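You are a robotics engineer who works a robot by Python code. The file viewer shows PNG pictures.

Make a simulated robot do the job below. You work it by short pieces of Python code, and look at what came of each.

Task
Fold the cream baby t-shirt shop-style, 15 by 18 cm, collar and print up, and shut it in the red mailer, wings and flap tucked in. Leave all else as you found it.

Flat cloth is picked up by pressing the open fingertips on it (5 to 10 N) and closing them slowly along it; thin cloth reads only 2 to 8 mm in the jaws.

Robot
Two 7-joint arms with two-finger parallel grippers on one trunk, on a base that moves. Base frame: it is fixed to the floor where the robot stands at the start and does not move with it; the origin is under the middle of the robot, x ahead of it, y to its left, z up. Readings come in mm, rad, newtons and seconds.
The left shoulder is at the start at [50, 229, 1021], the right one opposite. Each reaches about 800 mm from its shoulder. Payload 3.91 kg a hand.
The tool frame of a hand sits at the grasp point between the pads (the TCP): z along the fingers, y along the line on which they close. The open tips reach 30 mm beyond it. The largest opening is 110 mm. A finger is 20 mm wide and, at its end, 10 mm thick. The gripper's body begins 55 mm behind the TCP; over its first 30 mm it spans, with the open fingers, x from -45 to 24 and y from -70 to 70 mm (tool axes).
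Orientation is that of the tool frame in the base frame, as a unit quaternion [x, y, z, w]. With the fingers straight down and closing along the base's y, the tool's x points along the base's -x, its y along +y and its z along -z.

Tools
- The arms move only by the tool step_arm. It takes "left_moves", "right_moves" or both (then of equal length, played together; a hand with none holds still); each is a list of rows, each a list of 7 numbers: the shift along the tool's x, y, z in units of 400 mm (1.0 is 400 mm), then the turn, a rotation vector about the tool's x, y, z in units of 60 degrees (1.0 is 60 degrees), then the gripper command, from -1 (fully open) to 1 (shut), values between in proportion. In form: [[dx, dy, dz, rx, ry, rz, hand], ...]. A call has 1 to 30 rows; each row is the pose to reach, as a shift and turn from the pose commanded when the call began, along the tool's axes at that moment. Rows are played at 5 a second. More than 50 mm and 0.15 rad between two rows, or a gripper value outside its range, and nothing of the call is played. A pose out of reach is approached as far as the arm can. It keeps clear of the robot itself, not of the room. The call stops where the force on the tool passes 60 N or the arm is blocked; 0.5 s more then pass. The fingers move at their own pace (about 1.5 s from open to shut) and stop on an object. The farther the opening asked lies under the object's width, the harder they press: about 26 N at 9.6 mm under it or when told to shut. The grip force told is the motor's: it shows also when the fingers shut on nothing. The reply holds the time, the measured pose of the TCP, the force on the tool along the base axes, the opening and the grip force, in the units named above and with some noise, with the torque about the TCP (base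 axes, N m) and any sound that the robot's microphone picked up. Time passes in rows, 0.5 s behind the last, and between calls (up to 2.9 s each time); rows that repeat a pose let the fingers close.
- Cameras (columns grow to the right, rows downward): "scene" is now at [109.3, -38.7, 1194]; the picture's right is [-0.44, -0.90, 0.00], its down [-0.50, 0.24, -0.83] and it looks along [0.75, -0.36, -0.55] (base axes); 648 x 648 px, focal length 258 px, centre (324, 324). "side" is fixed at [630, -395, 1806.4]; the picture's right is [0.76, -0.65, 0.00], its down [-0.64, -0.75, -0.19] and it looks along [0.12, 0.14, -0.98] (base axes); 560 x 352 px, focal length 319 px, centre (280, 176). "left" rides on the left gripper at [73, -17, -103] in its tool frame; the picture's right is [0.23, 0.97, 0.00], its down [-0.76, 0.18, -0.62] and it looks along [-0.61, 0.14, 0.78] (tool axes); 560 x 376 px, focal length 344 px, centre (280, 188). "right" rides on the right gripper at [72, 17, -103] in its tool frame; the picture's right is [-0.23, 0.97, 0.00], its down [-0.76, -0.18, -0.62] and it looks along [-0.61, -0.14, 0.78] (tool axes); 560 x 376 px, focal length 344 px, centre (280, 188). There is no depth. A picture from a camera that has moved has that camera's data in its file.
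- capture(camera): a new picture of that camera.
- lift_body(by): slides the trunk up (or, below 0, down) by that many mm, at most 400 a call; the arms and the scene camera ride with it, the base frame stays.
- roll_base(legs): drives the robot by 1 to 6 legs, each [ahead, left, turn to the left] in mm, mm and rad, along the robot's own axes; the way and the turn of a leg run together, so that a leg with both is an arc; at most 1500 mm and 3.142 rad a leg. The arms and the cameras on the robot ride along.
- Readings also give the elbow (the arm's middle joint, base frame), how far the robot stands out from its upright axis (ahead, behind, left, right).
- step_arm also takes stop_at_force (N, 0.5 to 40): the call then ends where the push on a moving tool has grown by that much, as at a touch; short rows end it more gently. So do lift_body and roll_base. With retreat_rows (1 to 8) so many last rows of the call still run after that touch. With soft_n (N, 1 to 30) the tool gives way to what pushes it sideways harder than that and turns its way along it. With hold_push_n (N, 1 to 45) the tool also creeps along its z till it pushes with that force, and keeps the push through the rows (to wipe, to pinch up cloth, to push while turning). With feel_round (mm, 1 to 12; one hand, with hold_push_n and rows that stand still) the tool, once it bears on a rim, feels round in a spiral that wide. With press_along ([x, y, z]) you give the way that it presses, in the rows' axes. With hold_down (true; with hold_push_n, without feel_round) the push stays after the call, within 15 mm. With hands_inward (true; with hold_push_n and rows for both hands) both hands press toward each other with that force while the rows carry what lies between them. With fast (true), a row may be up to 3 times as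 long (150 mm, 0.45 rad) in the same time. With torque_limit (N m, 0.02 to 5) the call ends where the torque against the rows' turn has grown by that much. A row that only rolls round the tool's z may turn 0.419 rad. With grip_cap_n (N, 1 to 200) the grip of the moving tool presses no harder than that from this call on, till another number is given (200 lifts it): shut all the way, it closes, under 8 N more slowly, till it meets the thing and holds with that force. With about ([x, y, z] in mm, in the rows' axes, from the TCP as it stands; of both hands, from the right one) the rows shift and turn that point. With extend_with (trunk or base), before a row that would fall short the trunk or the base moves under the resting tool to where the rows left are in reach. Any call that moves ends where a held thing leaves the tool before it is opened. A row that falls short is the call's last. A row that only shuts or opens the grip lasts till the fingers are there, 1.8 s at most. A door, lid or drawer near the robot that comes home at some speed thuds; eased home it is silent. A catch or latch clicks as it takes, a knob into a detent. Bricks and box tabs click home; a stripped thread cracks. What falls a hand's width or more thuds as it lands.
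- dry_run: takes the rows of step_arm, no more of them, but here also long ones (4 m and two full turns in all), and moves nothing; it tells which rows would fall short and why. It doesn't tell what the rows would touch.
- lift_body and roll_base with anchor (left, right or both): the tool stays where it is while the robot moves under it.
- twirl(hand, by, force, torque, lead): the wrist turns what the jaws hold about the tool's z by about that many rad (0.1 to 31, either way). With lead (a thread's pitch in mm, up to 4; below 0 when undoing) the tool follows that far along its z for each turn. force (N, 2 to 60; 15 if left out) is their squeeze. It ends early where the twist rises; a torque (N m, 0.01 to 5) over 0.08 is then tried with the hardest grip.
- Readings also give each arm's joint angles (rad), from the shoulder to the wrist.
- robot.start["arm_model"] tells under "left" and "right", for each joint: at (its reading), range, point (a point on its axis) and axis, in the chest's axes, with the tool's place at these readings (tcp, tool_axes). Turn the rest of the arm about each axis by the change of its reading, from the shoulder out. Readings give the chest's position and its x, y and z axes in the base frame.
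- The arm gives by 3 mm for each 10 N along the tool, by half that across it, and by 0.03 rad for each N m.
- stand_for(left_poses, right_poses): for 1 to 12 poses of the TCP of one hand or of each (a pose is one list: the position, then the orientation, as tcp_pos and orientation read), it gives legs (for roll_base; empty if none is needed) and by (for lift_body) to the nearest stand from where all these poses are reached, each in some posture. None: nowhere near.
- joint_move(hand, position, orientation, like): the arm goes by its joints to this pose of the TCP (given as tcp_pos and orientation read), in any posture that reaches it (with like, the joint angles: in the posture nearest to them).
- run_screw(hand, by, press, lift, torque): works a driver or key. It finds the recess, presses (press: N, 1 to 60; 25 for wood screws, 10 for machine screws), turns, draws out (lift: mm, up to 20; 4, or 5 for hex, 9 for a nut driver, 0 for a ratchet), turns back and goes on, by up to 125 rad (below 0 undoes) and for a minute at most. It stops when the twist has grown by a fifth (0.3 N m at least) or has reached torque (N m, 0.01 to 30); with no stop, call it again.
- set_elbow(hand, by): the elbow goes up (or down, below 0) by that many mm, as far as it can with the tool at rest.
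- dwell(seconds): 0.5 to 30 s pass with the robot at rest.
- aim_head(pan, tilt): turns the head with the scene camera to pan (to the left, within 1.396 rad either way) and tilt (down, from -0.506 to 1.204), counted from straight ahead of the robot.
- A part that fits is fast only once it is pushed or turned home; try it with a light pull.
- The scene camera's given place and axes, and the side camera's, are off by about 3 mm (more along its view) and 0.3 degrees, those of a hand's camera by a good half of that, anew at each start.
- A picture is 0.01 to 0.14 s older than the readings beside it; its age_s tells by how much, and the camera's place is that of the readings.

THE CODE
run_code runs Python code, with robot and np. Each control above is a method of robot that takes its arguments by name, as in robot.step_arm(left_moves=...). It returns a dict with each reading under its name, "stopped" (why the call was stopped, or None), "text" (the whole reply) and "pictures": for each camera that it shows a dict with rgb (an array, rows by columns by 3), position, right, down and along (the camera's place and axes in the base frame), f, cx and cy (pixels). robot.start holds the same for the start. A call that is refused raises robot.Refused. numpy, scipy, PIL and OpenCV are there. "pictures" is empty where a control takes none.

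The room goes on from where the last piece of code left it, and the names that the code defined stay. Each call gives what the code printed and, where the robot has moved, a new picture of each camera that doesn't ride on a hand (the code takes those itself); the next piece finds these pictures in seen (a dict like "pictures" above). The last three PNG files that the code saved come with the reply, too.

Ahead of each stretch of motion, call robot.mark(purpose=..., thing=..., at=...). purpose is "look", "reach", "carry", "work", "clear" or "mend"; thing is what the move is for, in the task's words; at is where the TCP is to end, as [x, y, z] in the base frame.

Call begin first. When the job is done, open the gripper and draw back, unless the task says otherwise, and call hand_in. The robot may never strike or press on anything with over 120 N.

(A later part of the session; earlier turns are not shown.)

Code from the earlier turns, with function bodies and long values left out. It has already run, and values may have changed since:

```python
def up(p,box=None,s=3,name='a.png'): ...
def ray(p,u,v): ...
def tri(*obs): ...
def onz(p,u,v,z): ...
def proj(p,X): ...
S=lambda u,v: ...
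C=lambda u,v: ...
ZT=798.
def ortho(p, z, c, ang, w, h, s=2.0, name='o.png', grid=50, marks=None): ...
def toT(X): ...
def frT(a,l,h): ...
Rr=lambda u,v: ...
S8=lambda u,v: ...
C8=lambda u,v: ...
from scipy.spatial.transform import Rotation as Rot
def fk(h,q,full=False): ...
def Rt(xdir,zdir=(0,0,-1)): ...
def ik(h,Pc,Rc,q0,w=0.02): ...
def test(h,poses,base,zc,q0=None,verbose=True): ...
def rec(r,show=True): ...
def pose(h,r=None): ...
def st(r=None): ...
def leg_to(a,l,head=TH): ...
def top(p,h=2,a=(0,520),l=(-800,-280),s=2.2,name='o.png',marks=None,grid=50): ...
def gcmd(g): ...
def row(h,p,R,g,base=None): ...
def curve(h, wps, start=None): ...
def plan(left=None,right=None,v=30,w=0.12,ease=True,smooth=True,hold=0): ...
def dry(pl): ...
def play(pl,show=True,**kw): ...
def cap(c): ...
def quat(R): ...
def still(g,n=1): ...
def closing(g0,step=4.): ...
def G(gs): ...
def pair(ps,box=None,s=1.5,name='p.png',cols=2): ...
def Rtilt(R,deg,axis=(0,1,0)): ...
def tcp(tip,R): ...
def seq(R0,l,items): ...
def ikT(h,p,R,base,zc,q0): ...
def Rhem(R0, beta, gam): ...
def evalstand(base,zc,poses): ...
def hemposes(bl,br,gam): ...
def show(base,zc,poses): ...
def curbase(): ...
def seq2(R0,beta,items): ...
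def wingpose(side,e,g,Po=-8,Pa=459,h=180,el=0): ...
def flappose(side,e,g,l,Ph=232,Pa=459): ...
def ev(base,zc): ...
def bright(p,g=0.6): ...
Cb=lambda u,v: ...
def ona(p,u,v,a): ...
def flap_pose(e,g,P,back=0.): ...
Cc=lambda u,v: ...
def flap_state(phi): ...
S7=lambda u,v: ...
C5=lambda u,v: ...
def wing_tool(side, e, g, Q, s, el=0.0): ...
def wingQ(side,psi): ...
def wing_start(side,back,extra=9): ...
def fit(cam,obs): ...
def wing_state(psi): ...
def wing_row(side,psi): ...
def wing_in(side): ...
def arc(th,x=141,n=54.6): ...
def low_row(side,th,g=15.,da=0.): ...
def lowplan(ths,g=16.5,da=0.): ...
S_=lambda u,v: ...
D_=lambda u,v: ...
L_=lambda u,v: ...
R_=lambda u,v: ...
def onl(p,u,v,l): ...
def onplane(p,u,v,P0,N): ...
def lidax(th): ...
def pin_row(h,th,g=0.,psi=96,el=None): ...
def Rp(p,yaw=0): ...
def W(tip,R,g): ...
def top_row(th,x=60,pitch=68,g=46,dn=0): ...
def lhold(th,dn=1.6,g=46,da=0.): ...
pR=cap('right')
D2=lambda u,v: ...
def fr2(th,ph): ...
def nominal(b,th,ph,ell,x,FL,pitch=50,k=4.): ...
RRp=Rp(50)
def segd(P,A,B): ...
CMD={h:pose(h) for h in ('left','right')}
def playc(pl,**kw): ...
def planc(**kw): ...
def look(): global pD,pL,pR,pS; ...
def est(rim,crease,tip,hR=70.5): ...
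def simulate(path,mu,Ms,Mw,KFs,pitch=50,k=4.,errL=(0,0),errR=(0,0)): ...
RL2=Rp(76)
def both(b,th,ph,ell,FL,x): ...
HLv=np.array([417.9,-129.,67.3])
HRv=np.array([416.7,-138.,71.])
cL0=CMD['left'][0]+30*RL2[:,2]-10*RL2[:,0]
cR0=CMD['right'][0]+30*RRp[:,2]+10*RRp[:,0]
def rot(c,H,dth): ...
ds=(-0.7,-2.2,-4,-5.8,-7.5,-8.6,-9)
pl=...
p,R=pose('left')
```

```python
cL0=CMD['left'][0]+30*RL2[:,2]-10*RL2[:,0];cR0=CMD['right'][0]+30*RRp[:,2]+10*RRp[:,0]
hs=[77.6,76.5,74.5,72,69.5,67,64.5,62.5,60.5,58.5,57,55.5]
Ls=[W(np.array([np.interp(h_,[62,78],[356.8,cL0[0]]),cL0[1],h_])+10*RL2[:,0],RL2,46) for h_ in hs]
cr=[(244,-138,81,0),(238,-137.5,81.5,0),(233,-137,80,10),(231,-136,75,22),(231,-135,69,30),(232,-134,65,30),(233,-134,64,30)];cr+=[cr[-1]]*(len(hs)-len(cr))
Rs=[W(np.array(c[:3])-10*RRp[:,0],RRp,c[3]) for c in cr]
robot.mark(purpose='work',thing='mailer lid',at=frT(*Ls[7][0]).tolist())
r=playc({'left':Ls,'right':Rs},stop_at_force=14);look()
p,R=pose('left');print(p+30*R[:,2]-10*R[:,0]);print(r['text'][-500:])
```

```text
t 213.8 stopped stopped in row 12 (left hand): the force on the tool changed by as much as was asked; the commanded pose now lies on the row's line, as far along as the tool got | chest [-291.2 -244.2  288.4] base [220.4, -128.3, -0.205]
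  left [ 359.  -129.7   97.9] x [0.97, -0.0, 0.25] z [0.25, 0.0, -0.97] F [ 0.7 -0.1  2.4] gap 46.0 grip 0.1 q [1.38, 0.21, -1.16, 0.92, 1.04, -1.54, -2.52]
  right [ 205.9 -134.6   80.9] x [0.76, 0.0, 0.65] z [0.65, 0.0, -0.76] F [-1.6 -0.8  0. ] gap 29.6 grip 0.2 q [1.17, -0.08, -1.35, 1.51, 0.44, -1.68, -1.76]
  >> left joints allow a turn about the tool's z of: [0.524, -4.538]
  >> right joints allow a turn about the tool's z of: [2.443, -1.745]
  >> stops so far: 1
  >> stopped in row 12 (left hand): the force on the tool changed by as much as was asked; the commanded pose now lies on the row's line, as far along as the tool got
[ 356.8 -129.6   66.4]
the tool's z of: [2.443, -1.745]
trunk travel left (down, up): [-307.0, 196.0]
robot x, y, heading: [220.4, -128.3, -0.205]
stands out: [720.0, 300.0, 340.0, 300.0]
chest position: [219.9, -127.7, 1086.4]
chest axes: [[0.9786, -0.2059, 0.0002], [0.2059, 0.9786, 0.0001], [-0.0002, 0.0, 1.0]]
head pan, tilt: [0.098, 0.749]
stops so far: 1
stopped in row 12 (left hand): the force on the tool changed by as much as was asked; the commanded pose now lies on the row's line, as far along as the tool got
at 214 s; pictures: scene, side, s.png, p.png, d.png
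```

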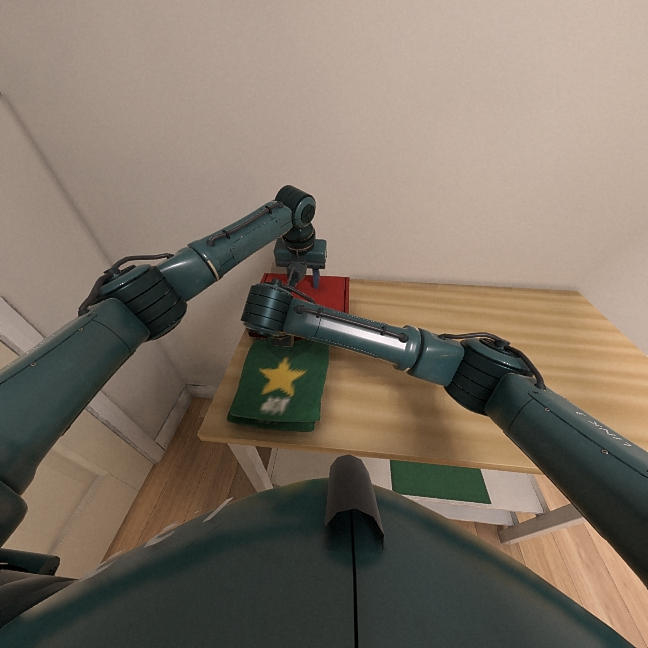

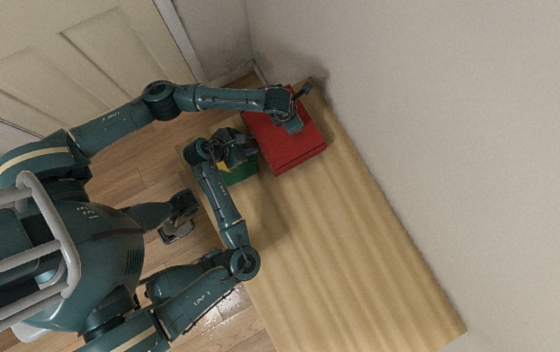

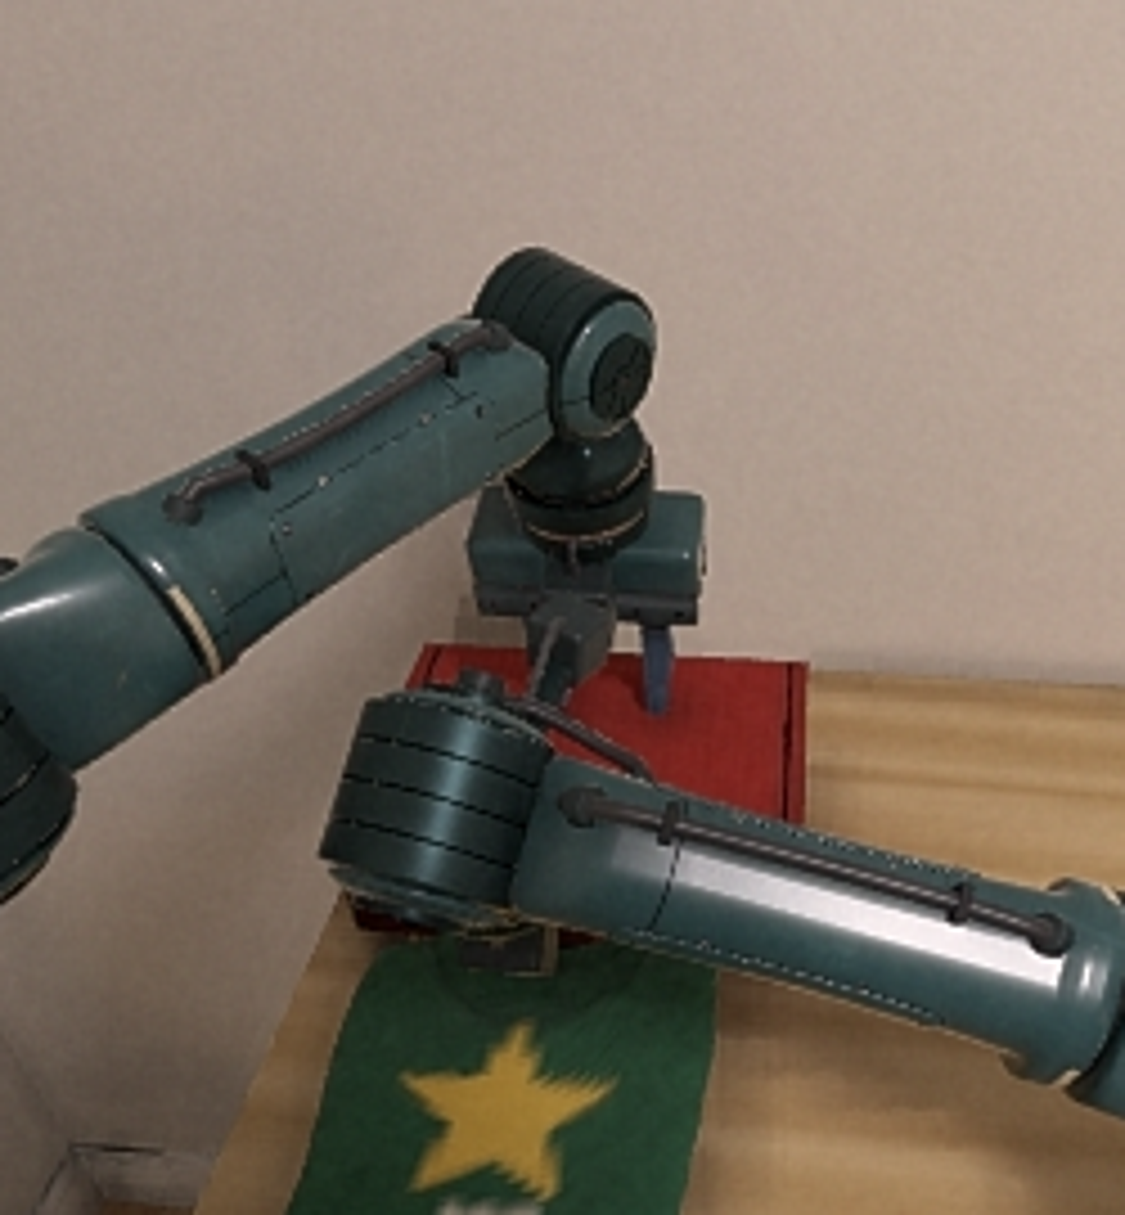

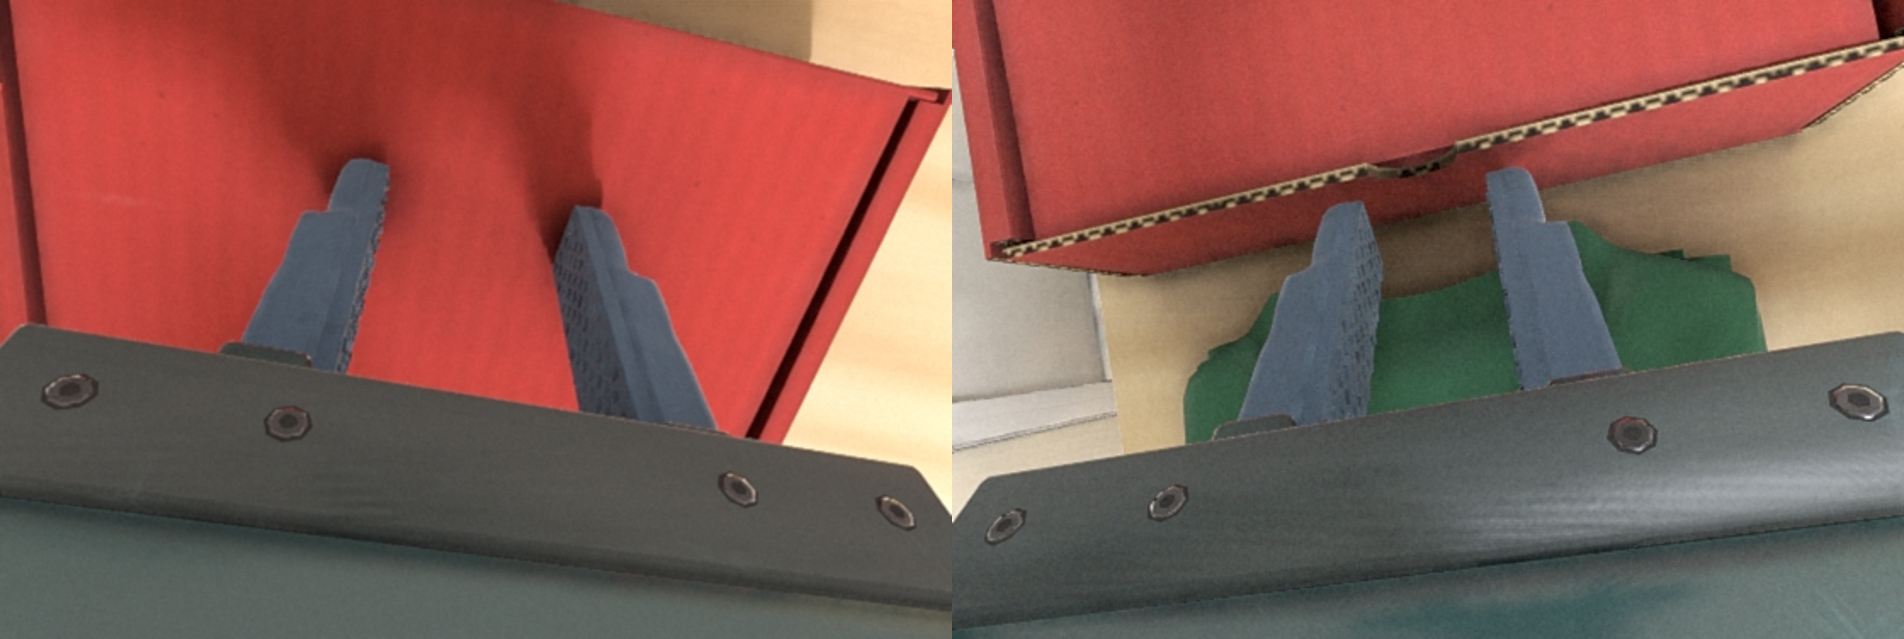

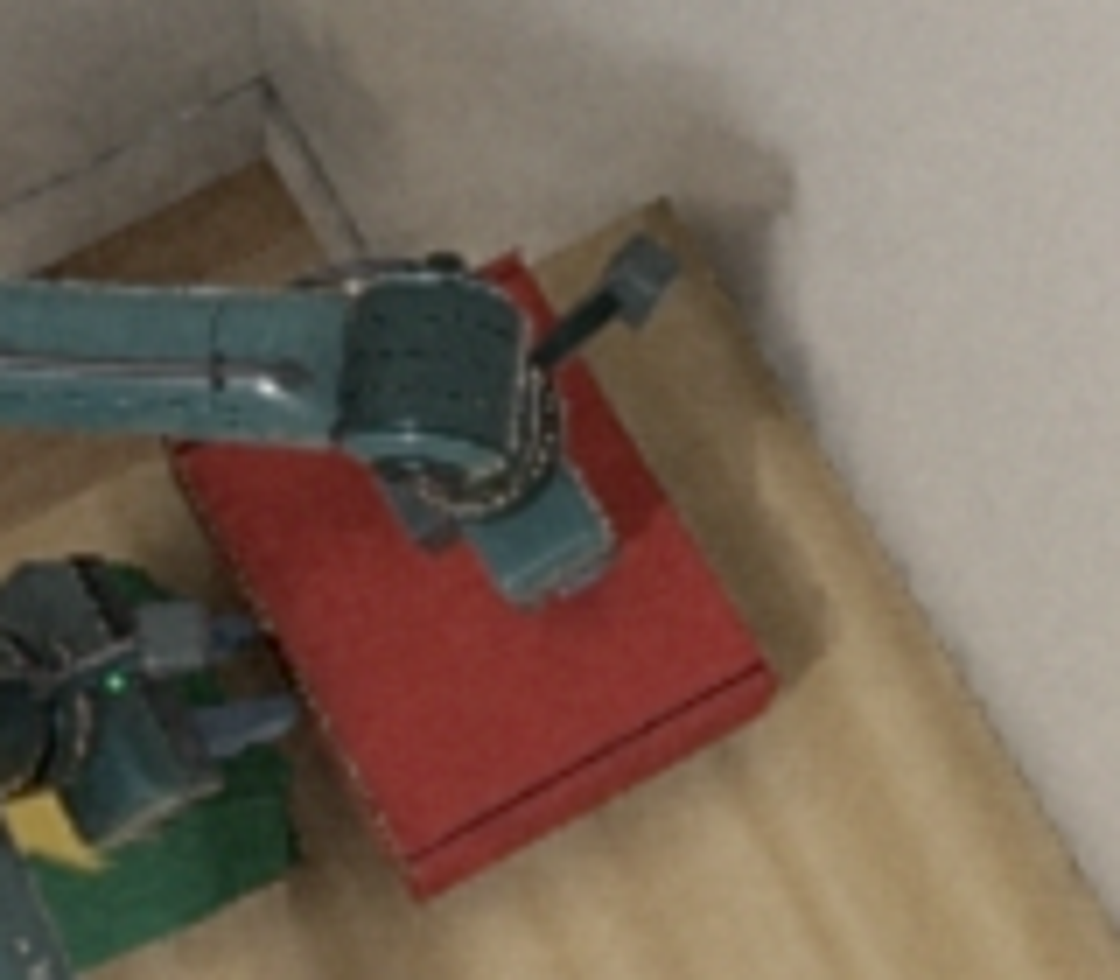

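```python
CMD={h:pose(h) for h in ('left','right')}
pL0,RLn=CMD['left'];tL=pL0+30*RLn[:,2]
up_=[4,12,22,32,41,48,53,56,58,59]
Ls=[W(tL+[-0.35*u_,0.25*u_,u_],RL2,46+0.5*u_) for u_ in up_]
aa=[233.3,234.5,237,242,249,257,265,271.5,275.5,277]
Rs=[W(np.array([a_,-134.5,64])-10*RRp[:,0],RRp,30) for a_ in aa]
robot.mark(purpose='mend',thing='red mailer',at=frT(*Rs[-1][0]).tolist())
r=playc({'left':Ls,'right':Rs});look()
```

```text
t 216.2 stopped None | chest [-291.  -244.1  288.5] base [220.4, -128.3, -0.205]
  left [ 338.7 -113.9  155.7] x [0.97, 0.0, 0.24] z [0.24, -0.0, -0.97] F [ 0.5  0.  -0.1] gap 75.6 grip 0.0 q [1.44, 0.28, -1.11, 1.06, 1.09, -1.68, -2.48]
  right [ 249.5 -134.5   80.9] x [0.76, 0.0, 0.65] z [0.65, 0.01, -0.76] F [-1.8 -0.6  0.4] gap 29.6 grip 0.2 q [1.2, -0.1, -1.32, 1.34, 0.46, -1.57, -1.84]
  >> left joints allow a turn about the tool's z of: [0.524, -5.236]
  >> right joints allow a turn about the tool's z of: [2.443, -1.571]
  >> stops so far: 1
at 216 s; pictures: scene, side, s.png, p.png, d.png
```

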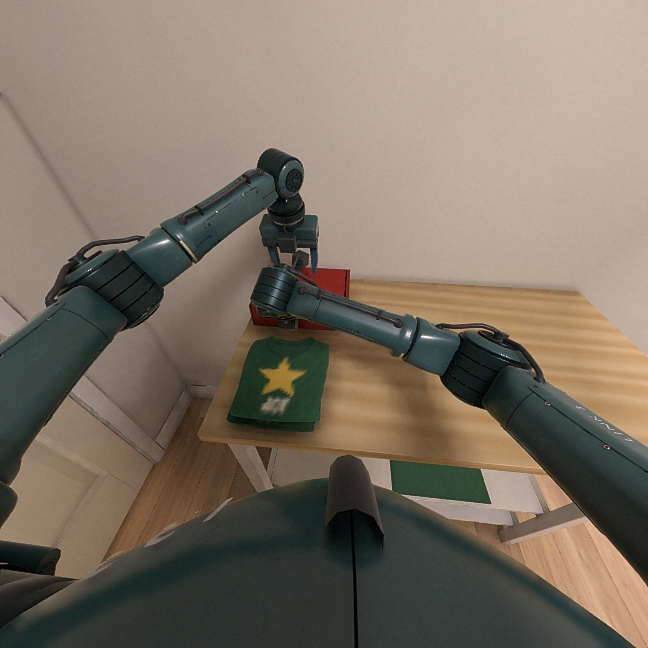

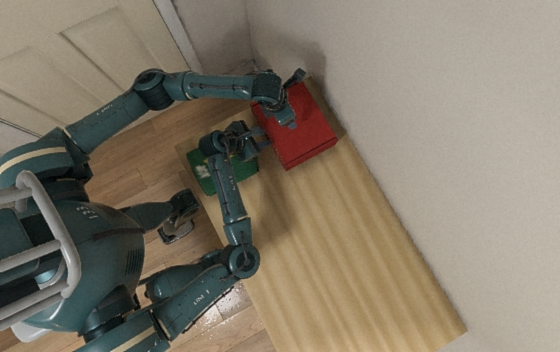

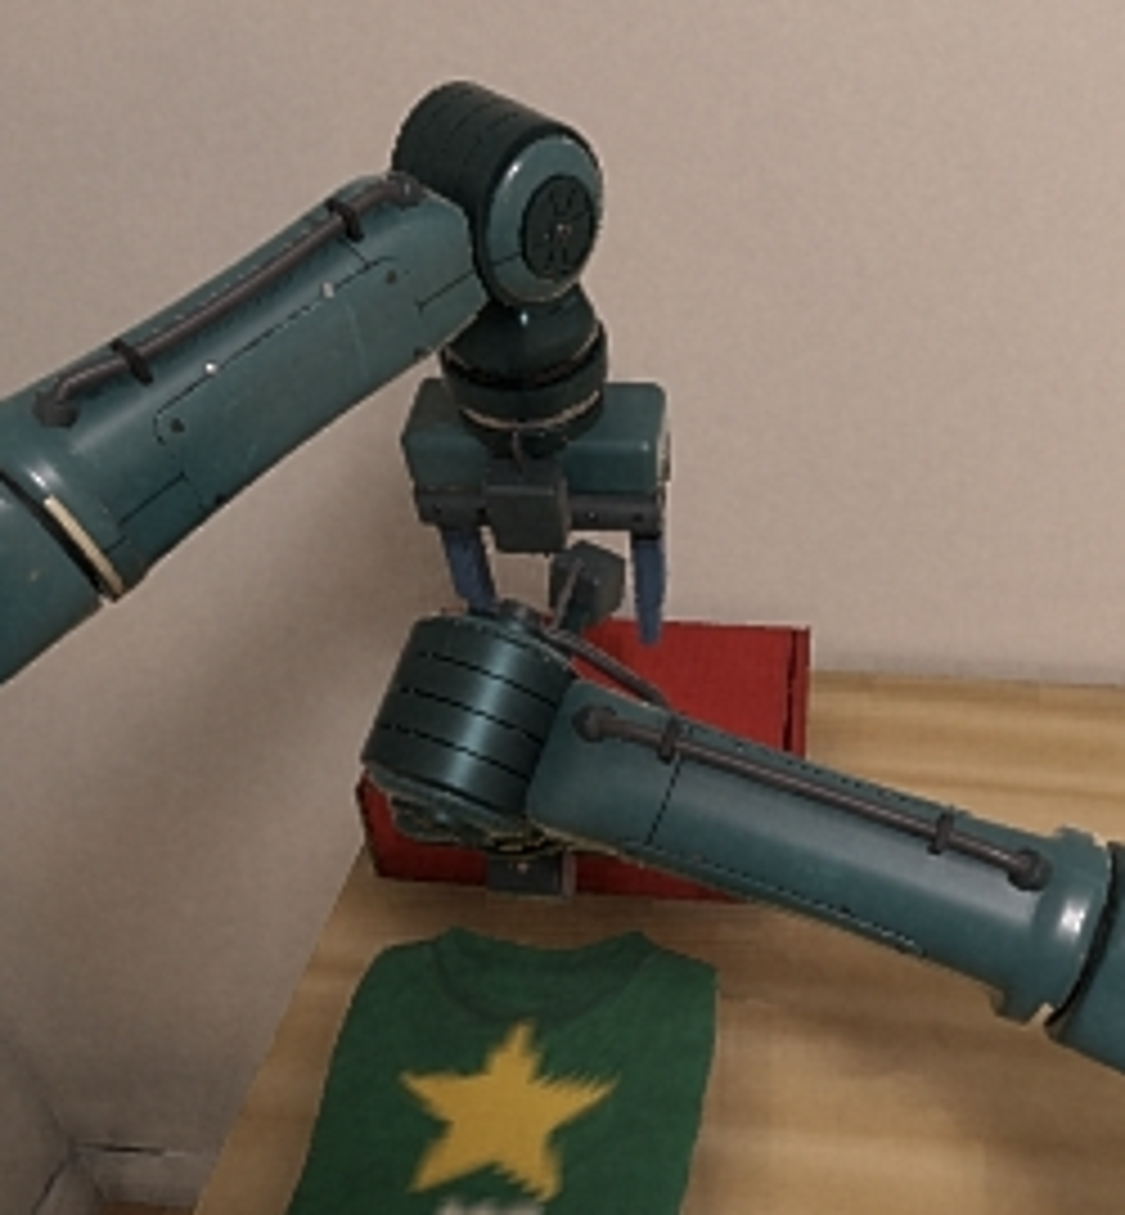

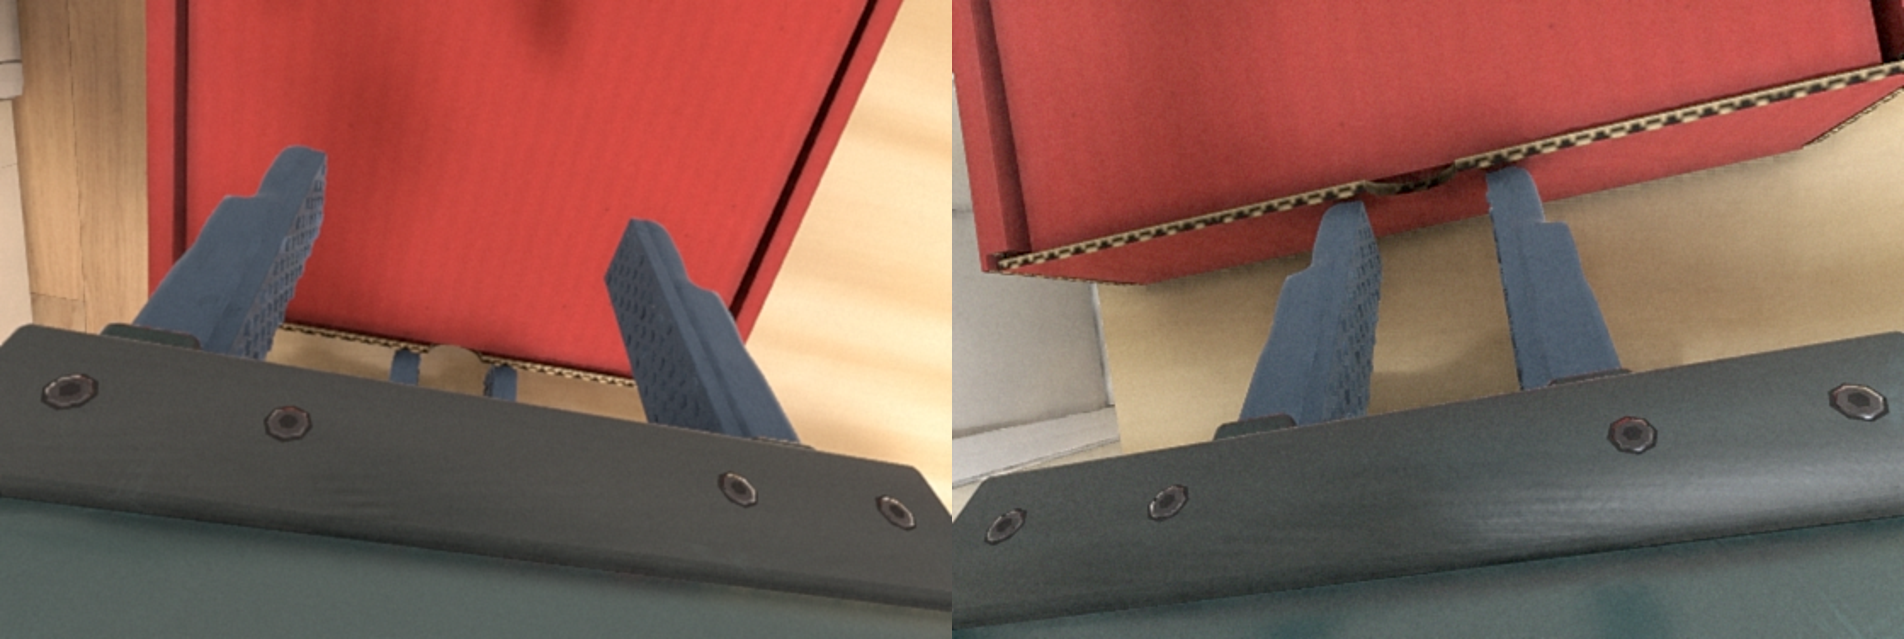

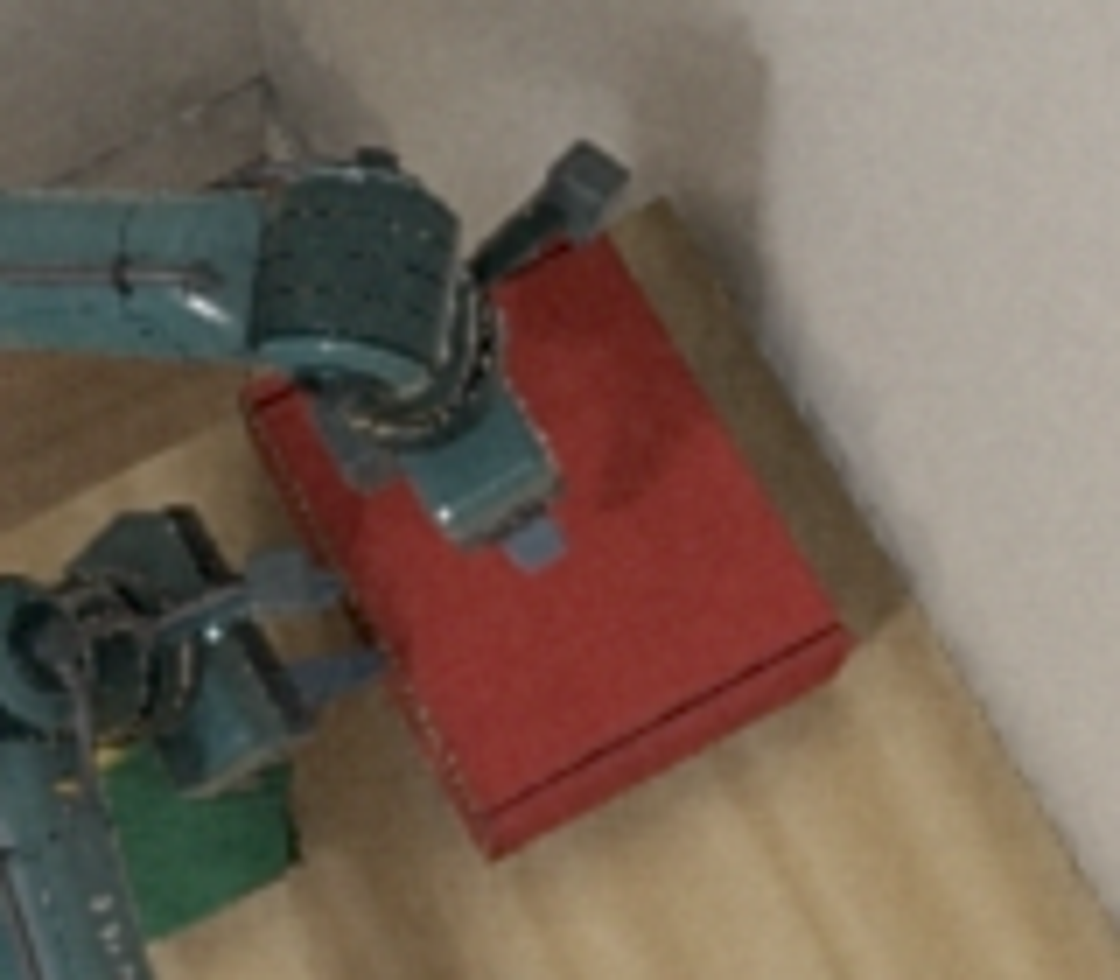

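```python
wl=[W((315,-70,165),RL2,95),W((255,0,200),Rp(68),110)]
wr=[W((246,-140,76),RRp,45),W((205,-215,125),RRp,90),W((170,-340,170),RRp,110)]
wl=[W((335,-100,140),RL2,85)]+wl
pl=planc(left=wl,right=wr,v=30)
d_=dry(pl)
if 'every row is in reach' in d_['text']:
    robot.mark(purpose='clear',thing='red mailer',at=frT(*wr[-1][0]).tolist())
    r=playc(pl)
    pS=cap('scene');pD=cap('side')
    up(bright(pS,0.8),(210,240,380,445),6,'s.png');up(bright(pD,0.8),(180,60,360,210),6.5,'d.png')
```

```text
dry: 12 rows; every row is in reach
t 219.1 stopped None | chest [-290.9 -244.4  287.4] base [220.4, -128.3, -0.205]
  left [243.8   1.  227.1] x [0.93, 0.01, 0.37] z [0.37, -0.01, -0.93] F [ 0.4 -0.1  0. ] gap 109.8 grip 0.0 q [1.39, 0.77, -0.94, 1.7, 1.21, -1.82, -2.38]
  right [ 150.3 -340.3  192. ] x [0.76, 0.0, 0.65] z [0.65, 0.0, -0.76] F [-1.4 -0.6  0.1] gap 108.3 grip 0.1 q [1.47, 0.6, -1.28, 2.24, 0.93, -1.79, -1.68]
  >> left joints allow a turn about the tool's z of: [0.524, -5.411]
  >> right joints allow a turn about the tool's z of: [4.887, -1.571]
  >> stops so far: 1
at 219 s; pictures: scene, side, s.png, d.png
```

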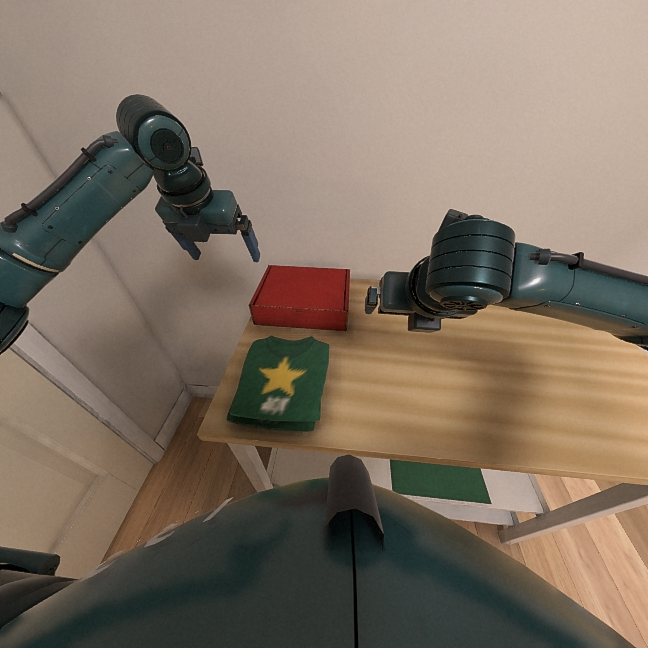

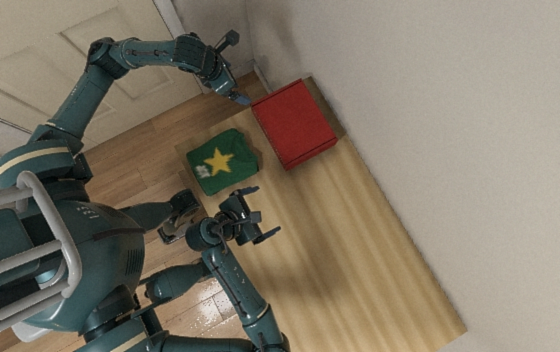

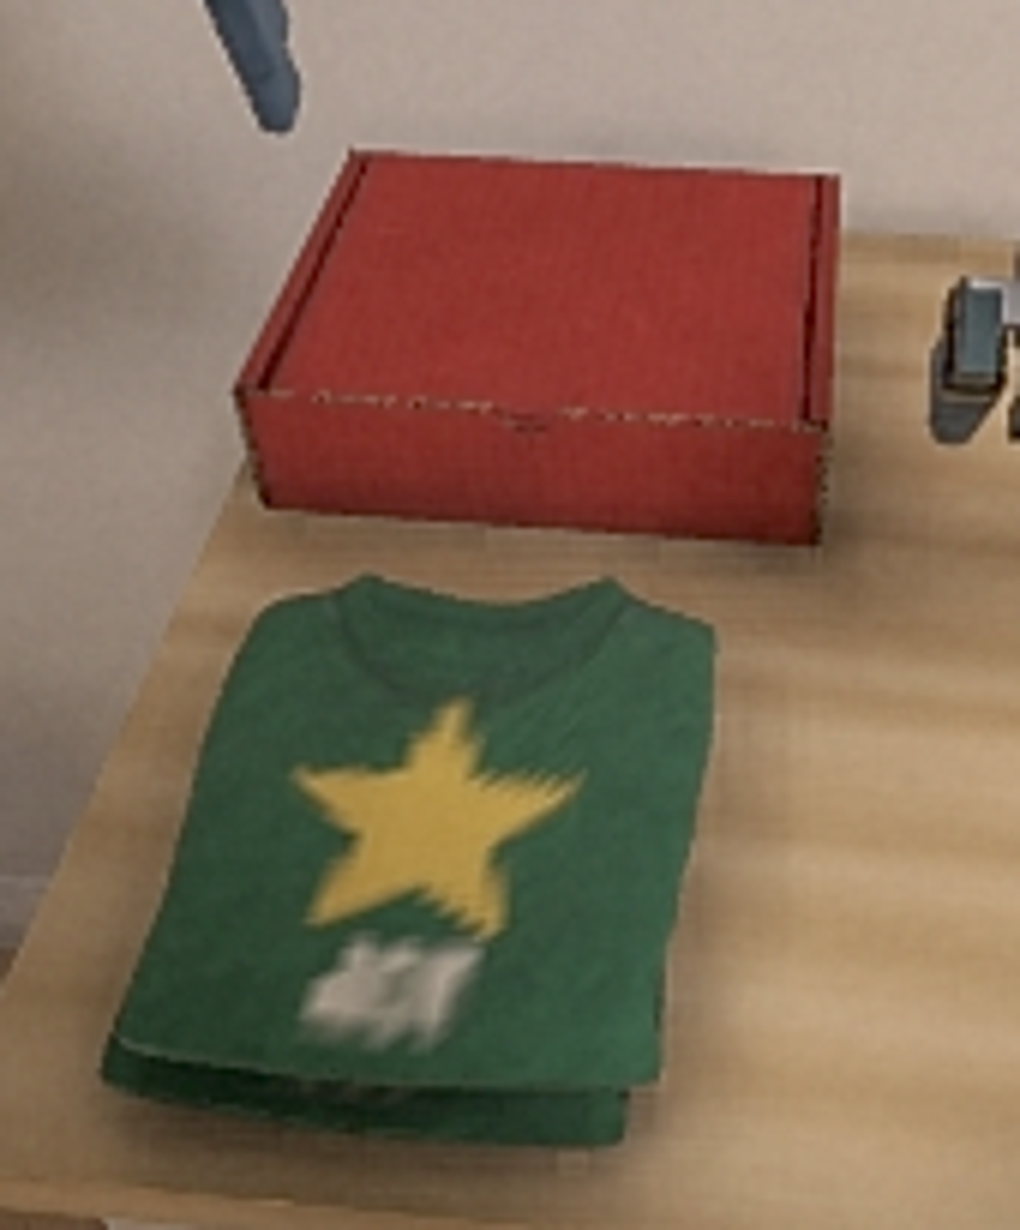

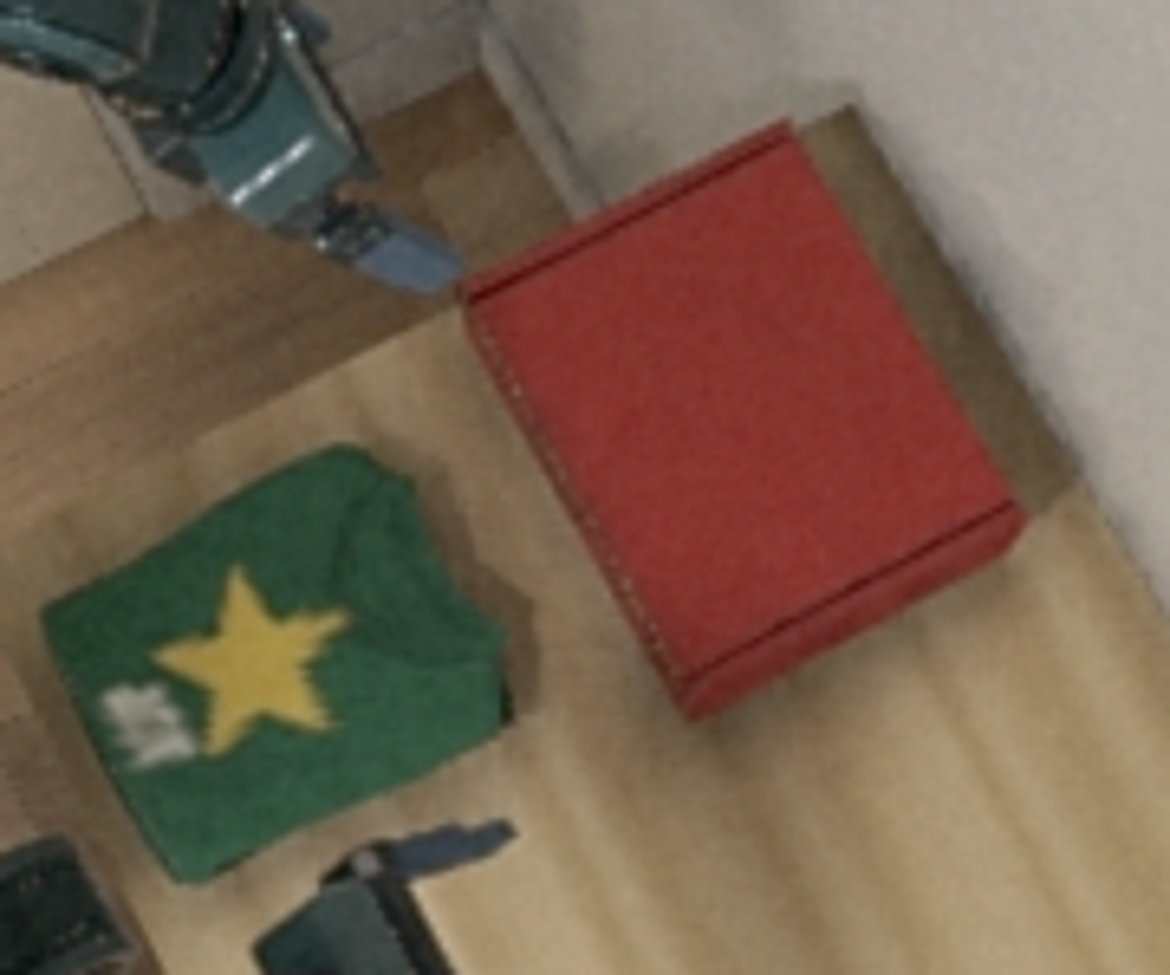

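```python
for q in [(266,506),(820,545)]: print(toT(onz(pS,210+q[0]/6,240+q[1]/6,ZT)))
pL=cap('left');pR=cap('right');pair([bright(pL,0.9),bright(pR,0.8)],None,1.7,'p.png')
```

```text
[278.8 -12.5   0. ]
[ 278.7 -246.     0. ]
at 219 s; pictures: p.png
```

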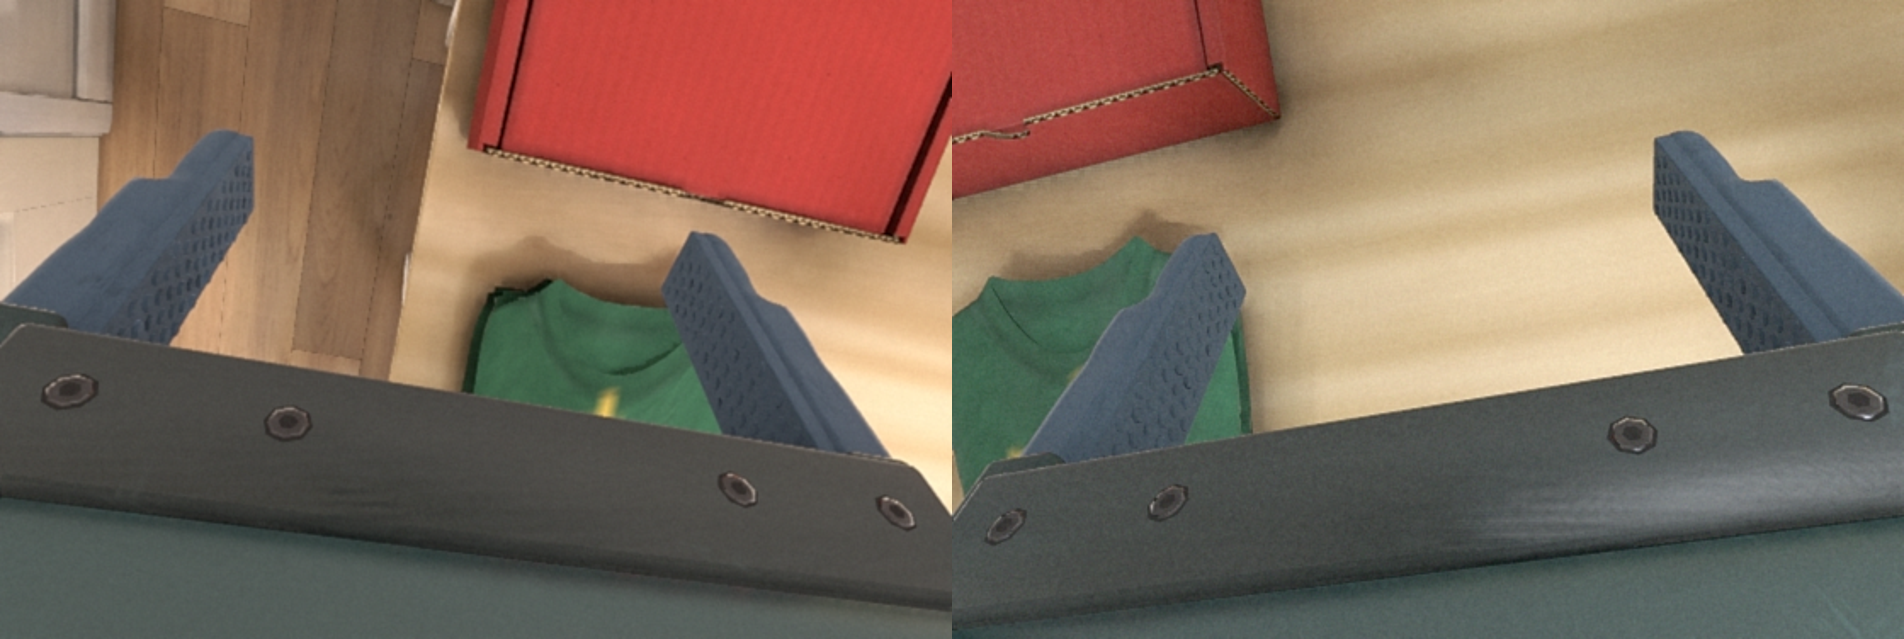

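Request:
hand_in()

```text
Handed in.
```

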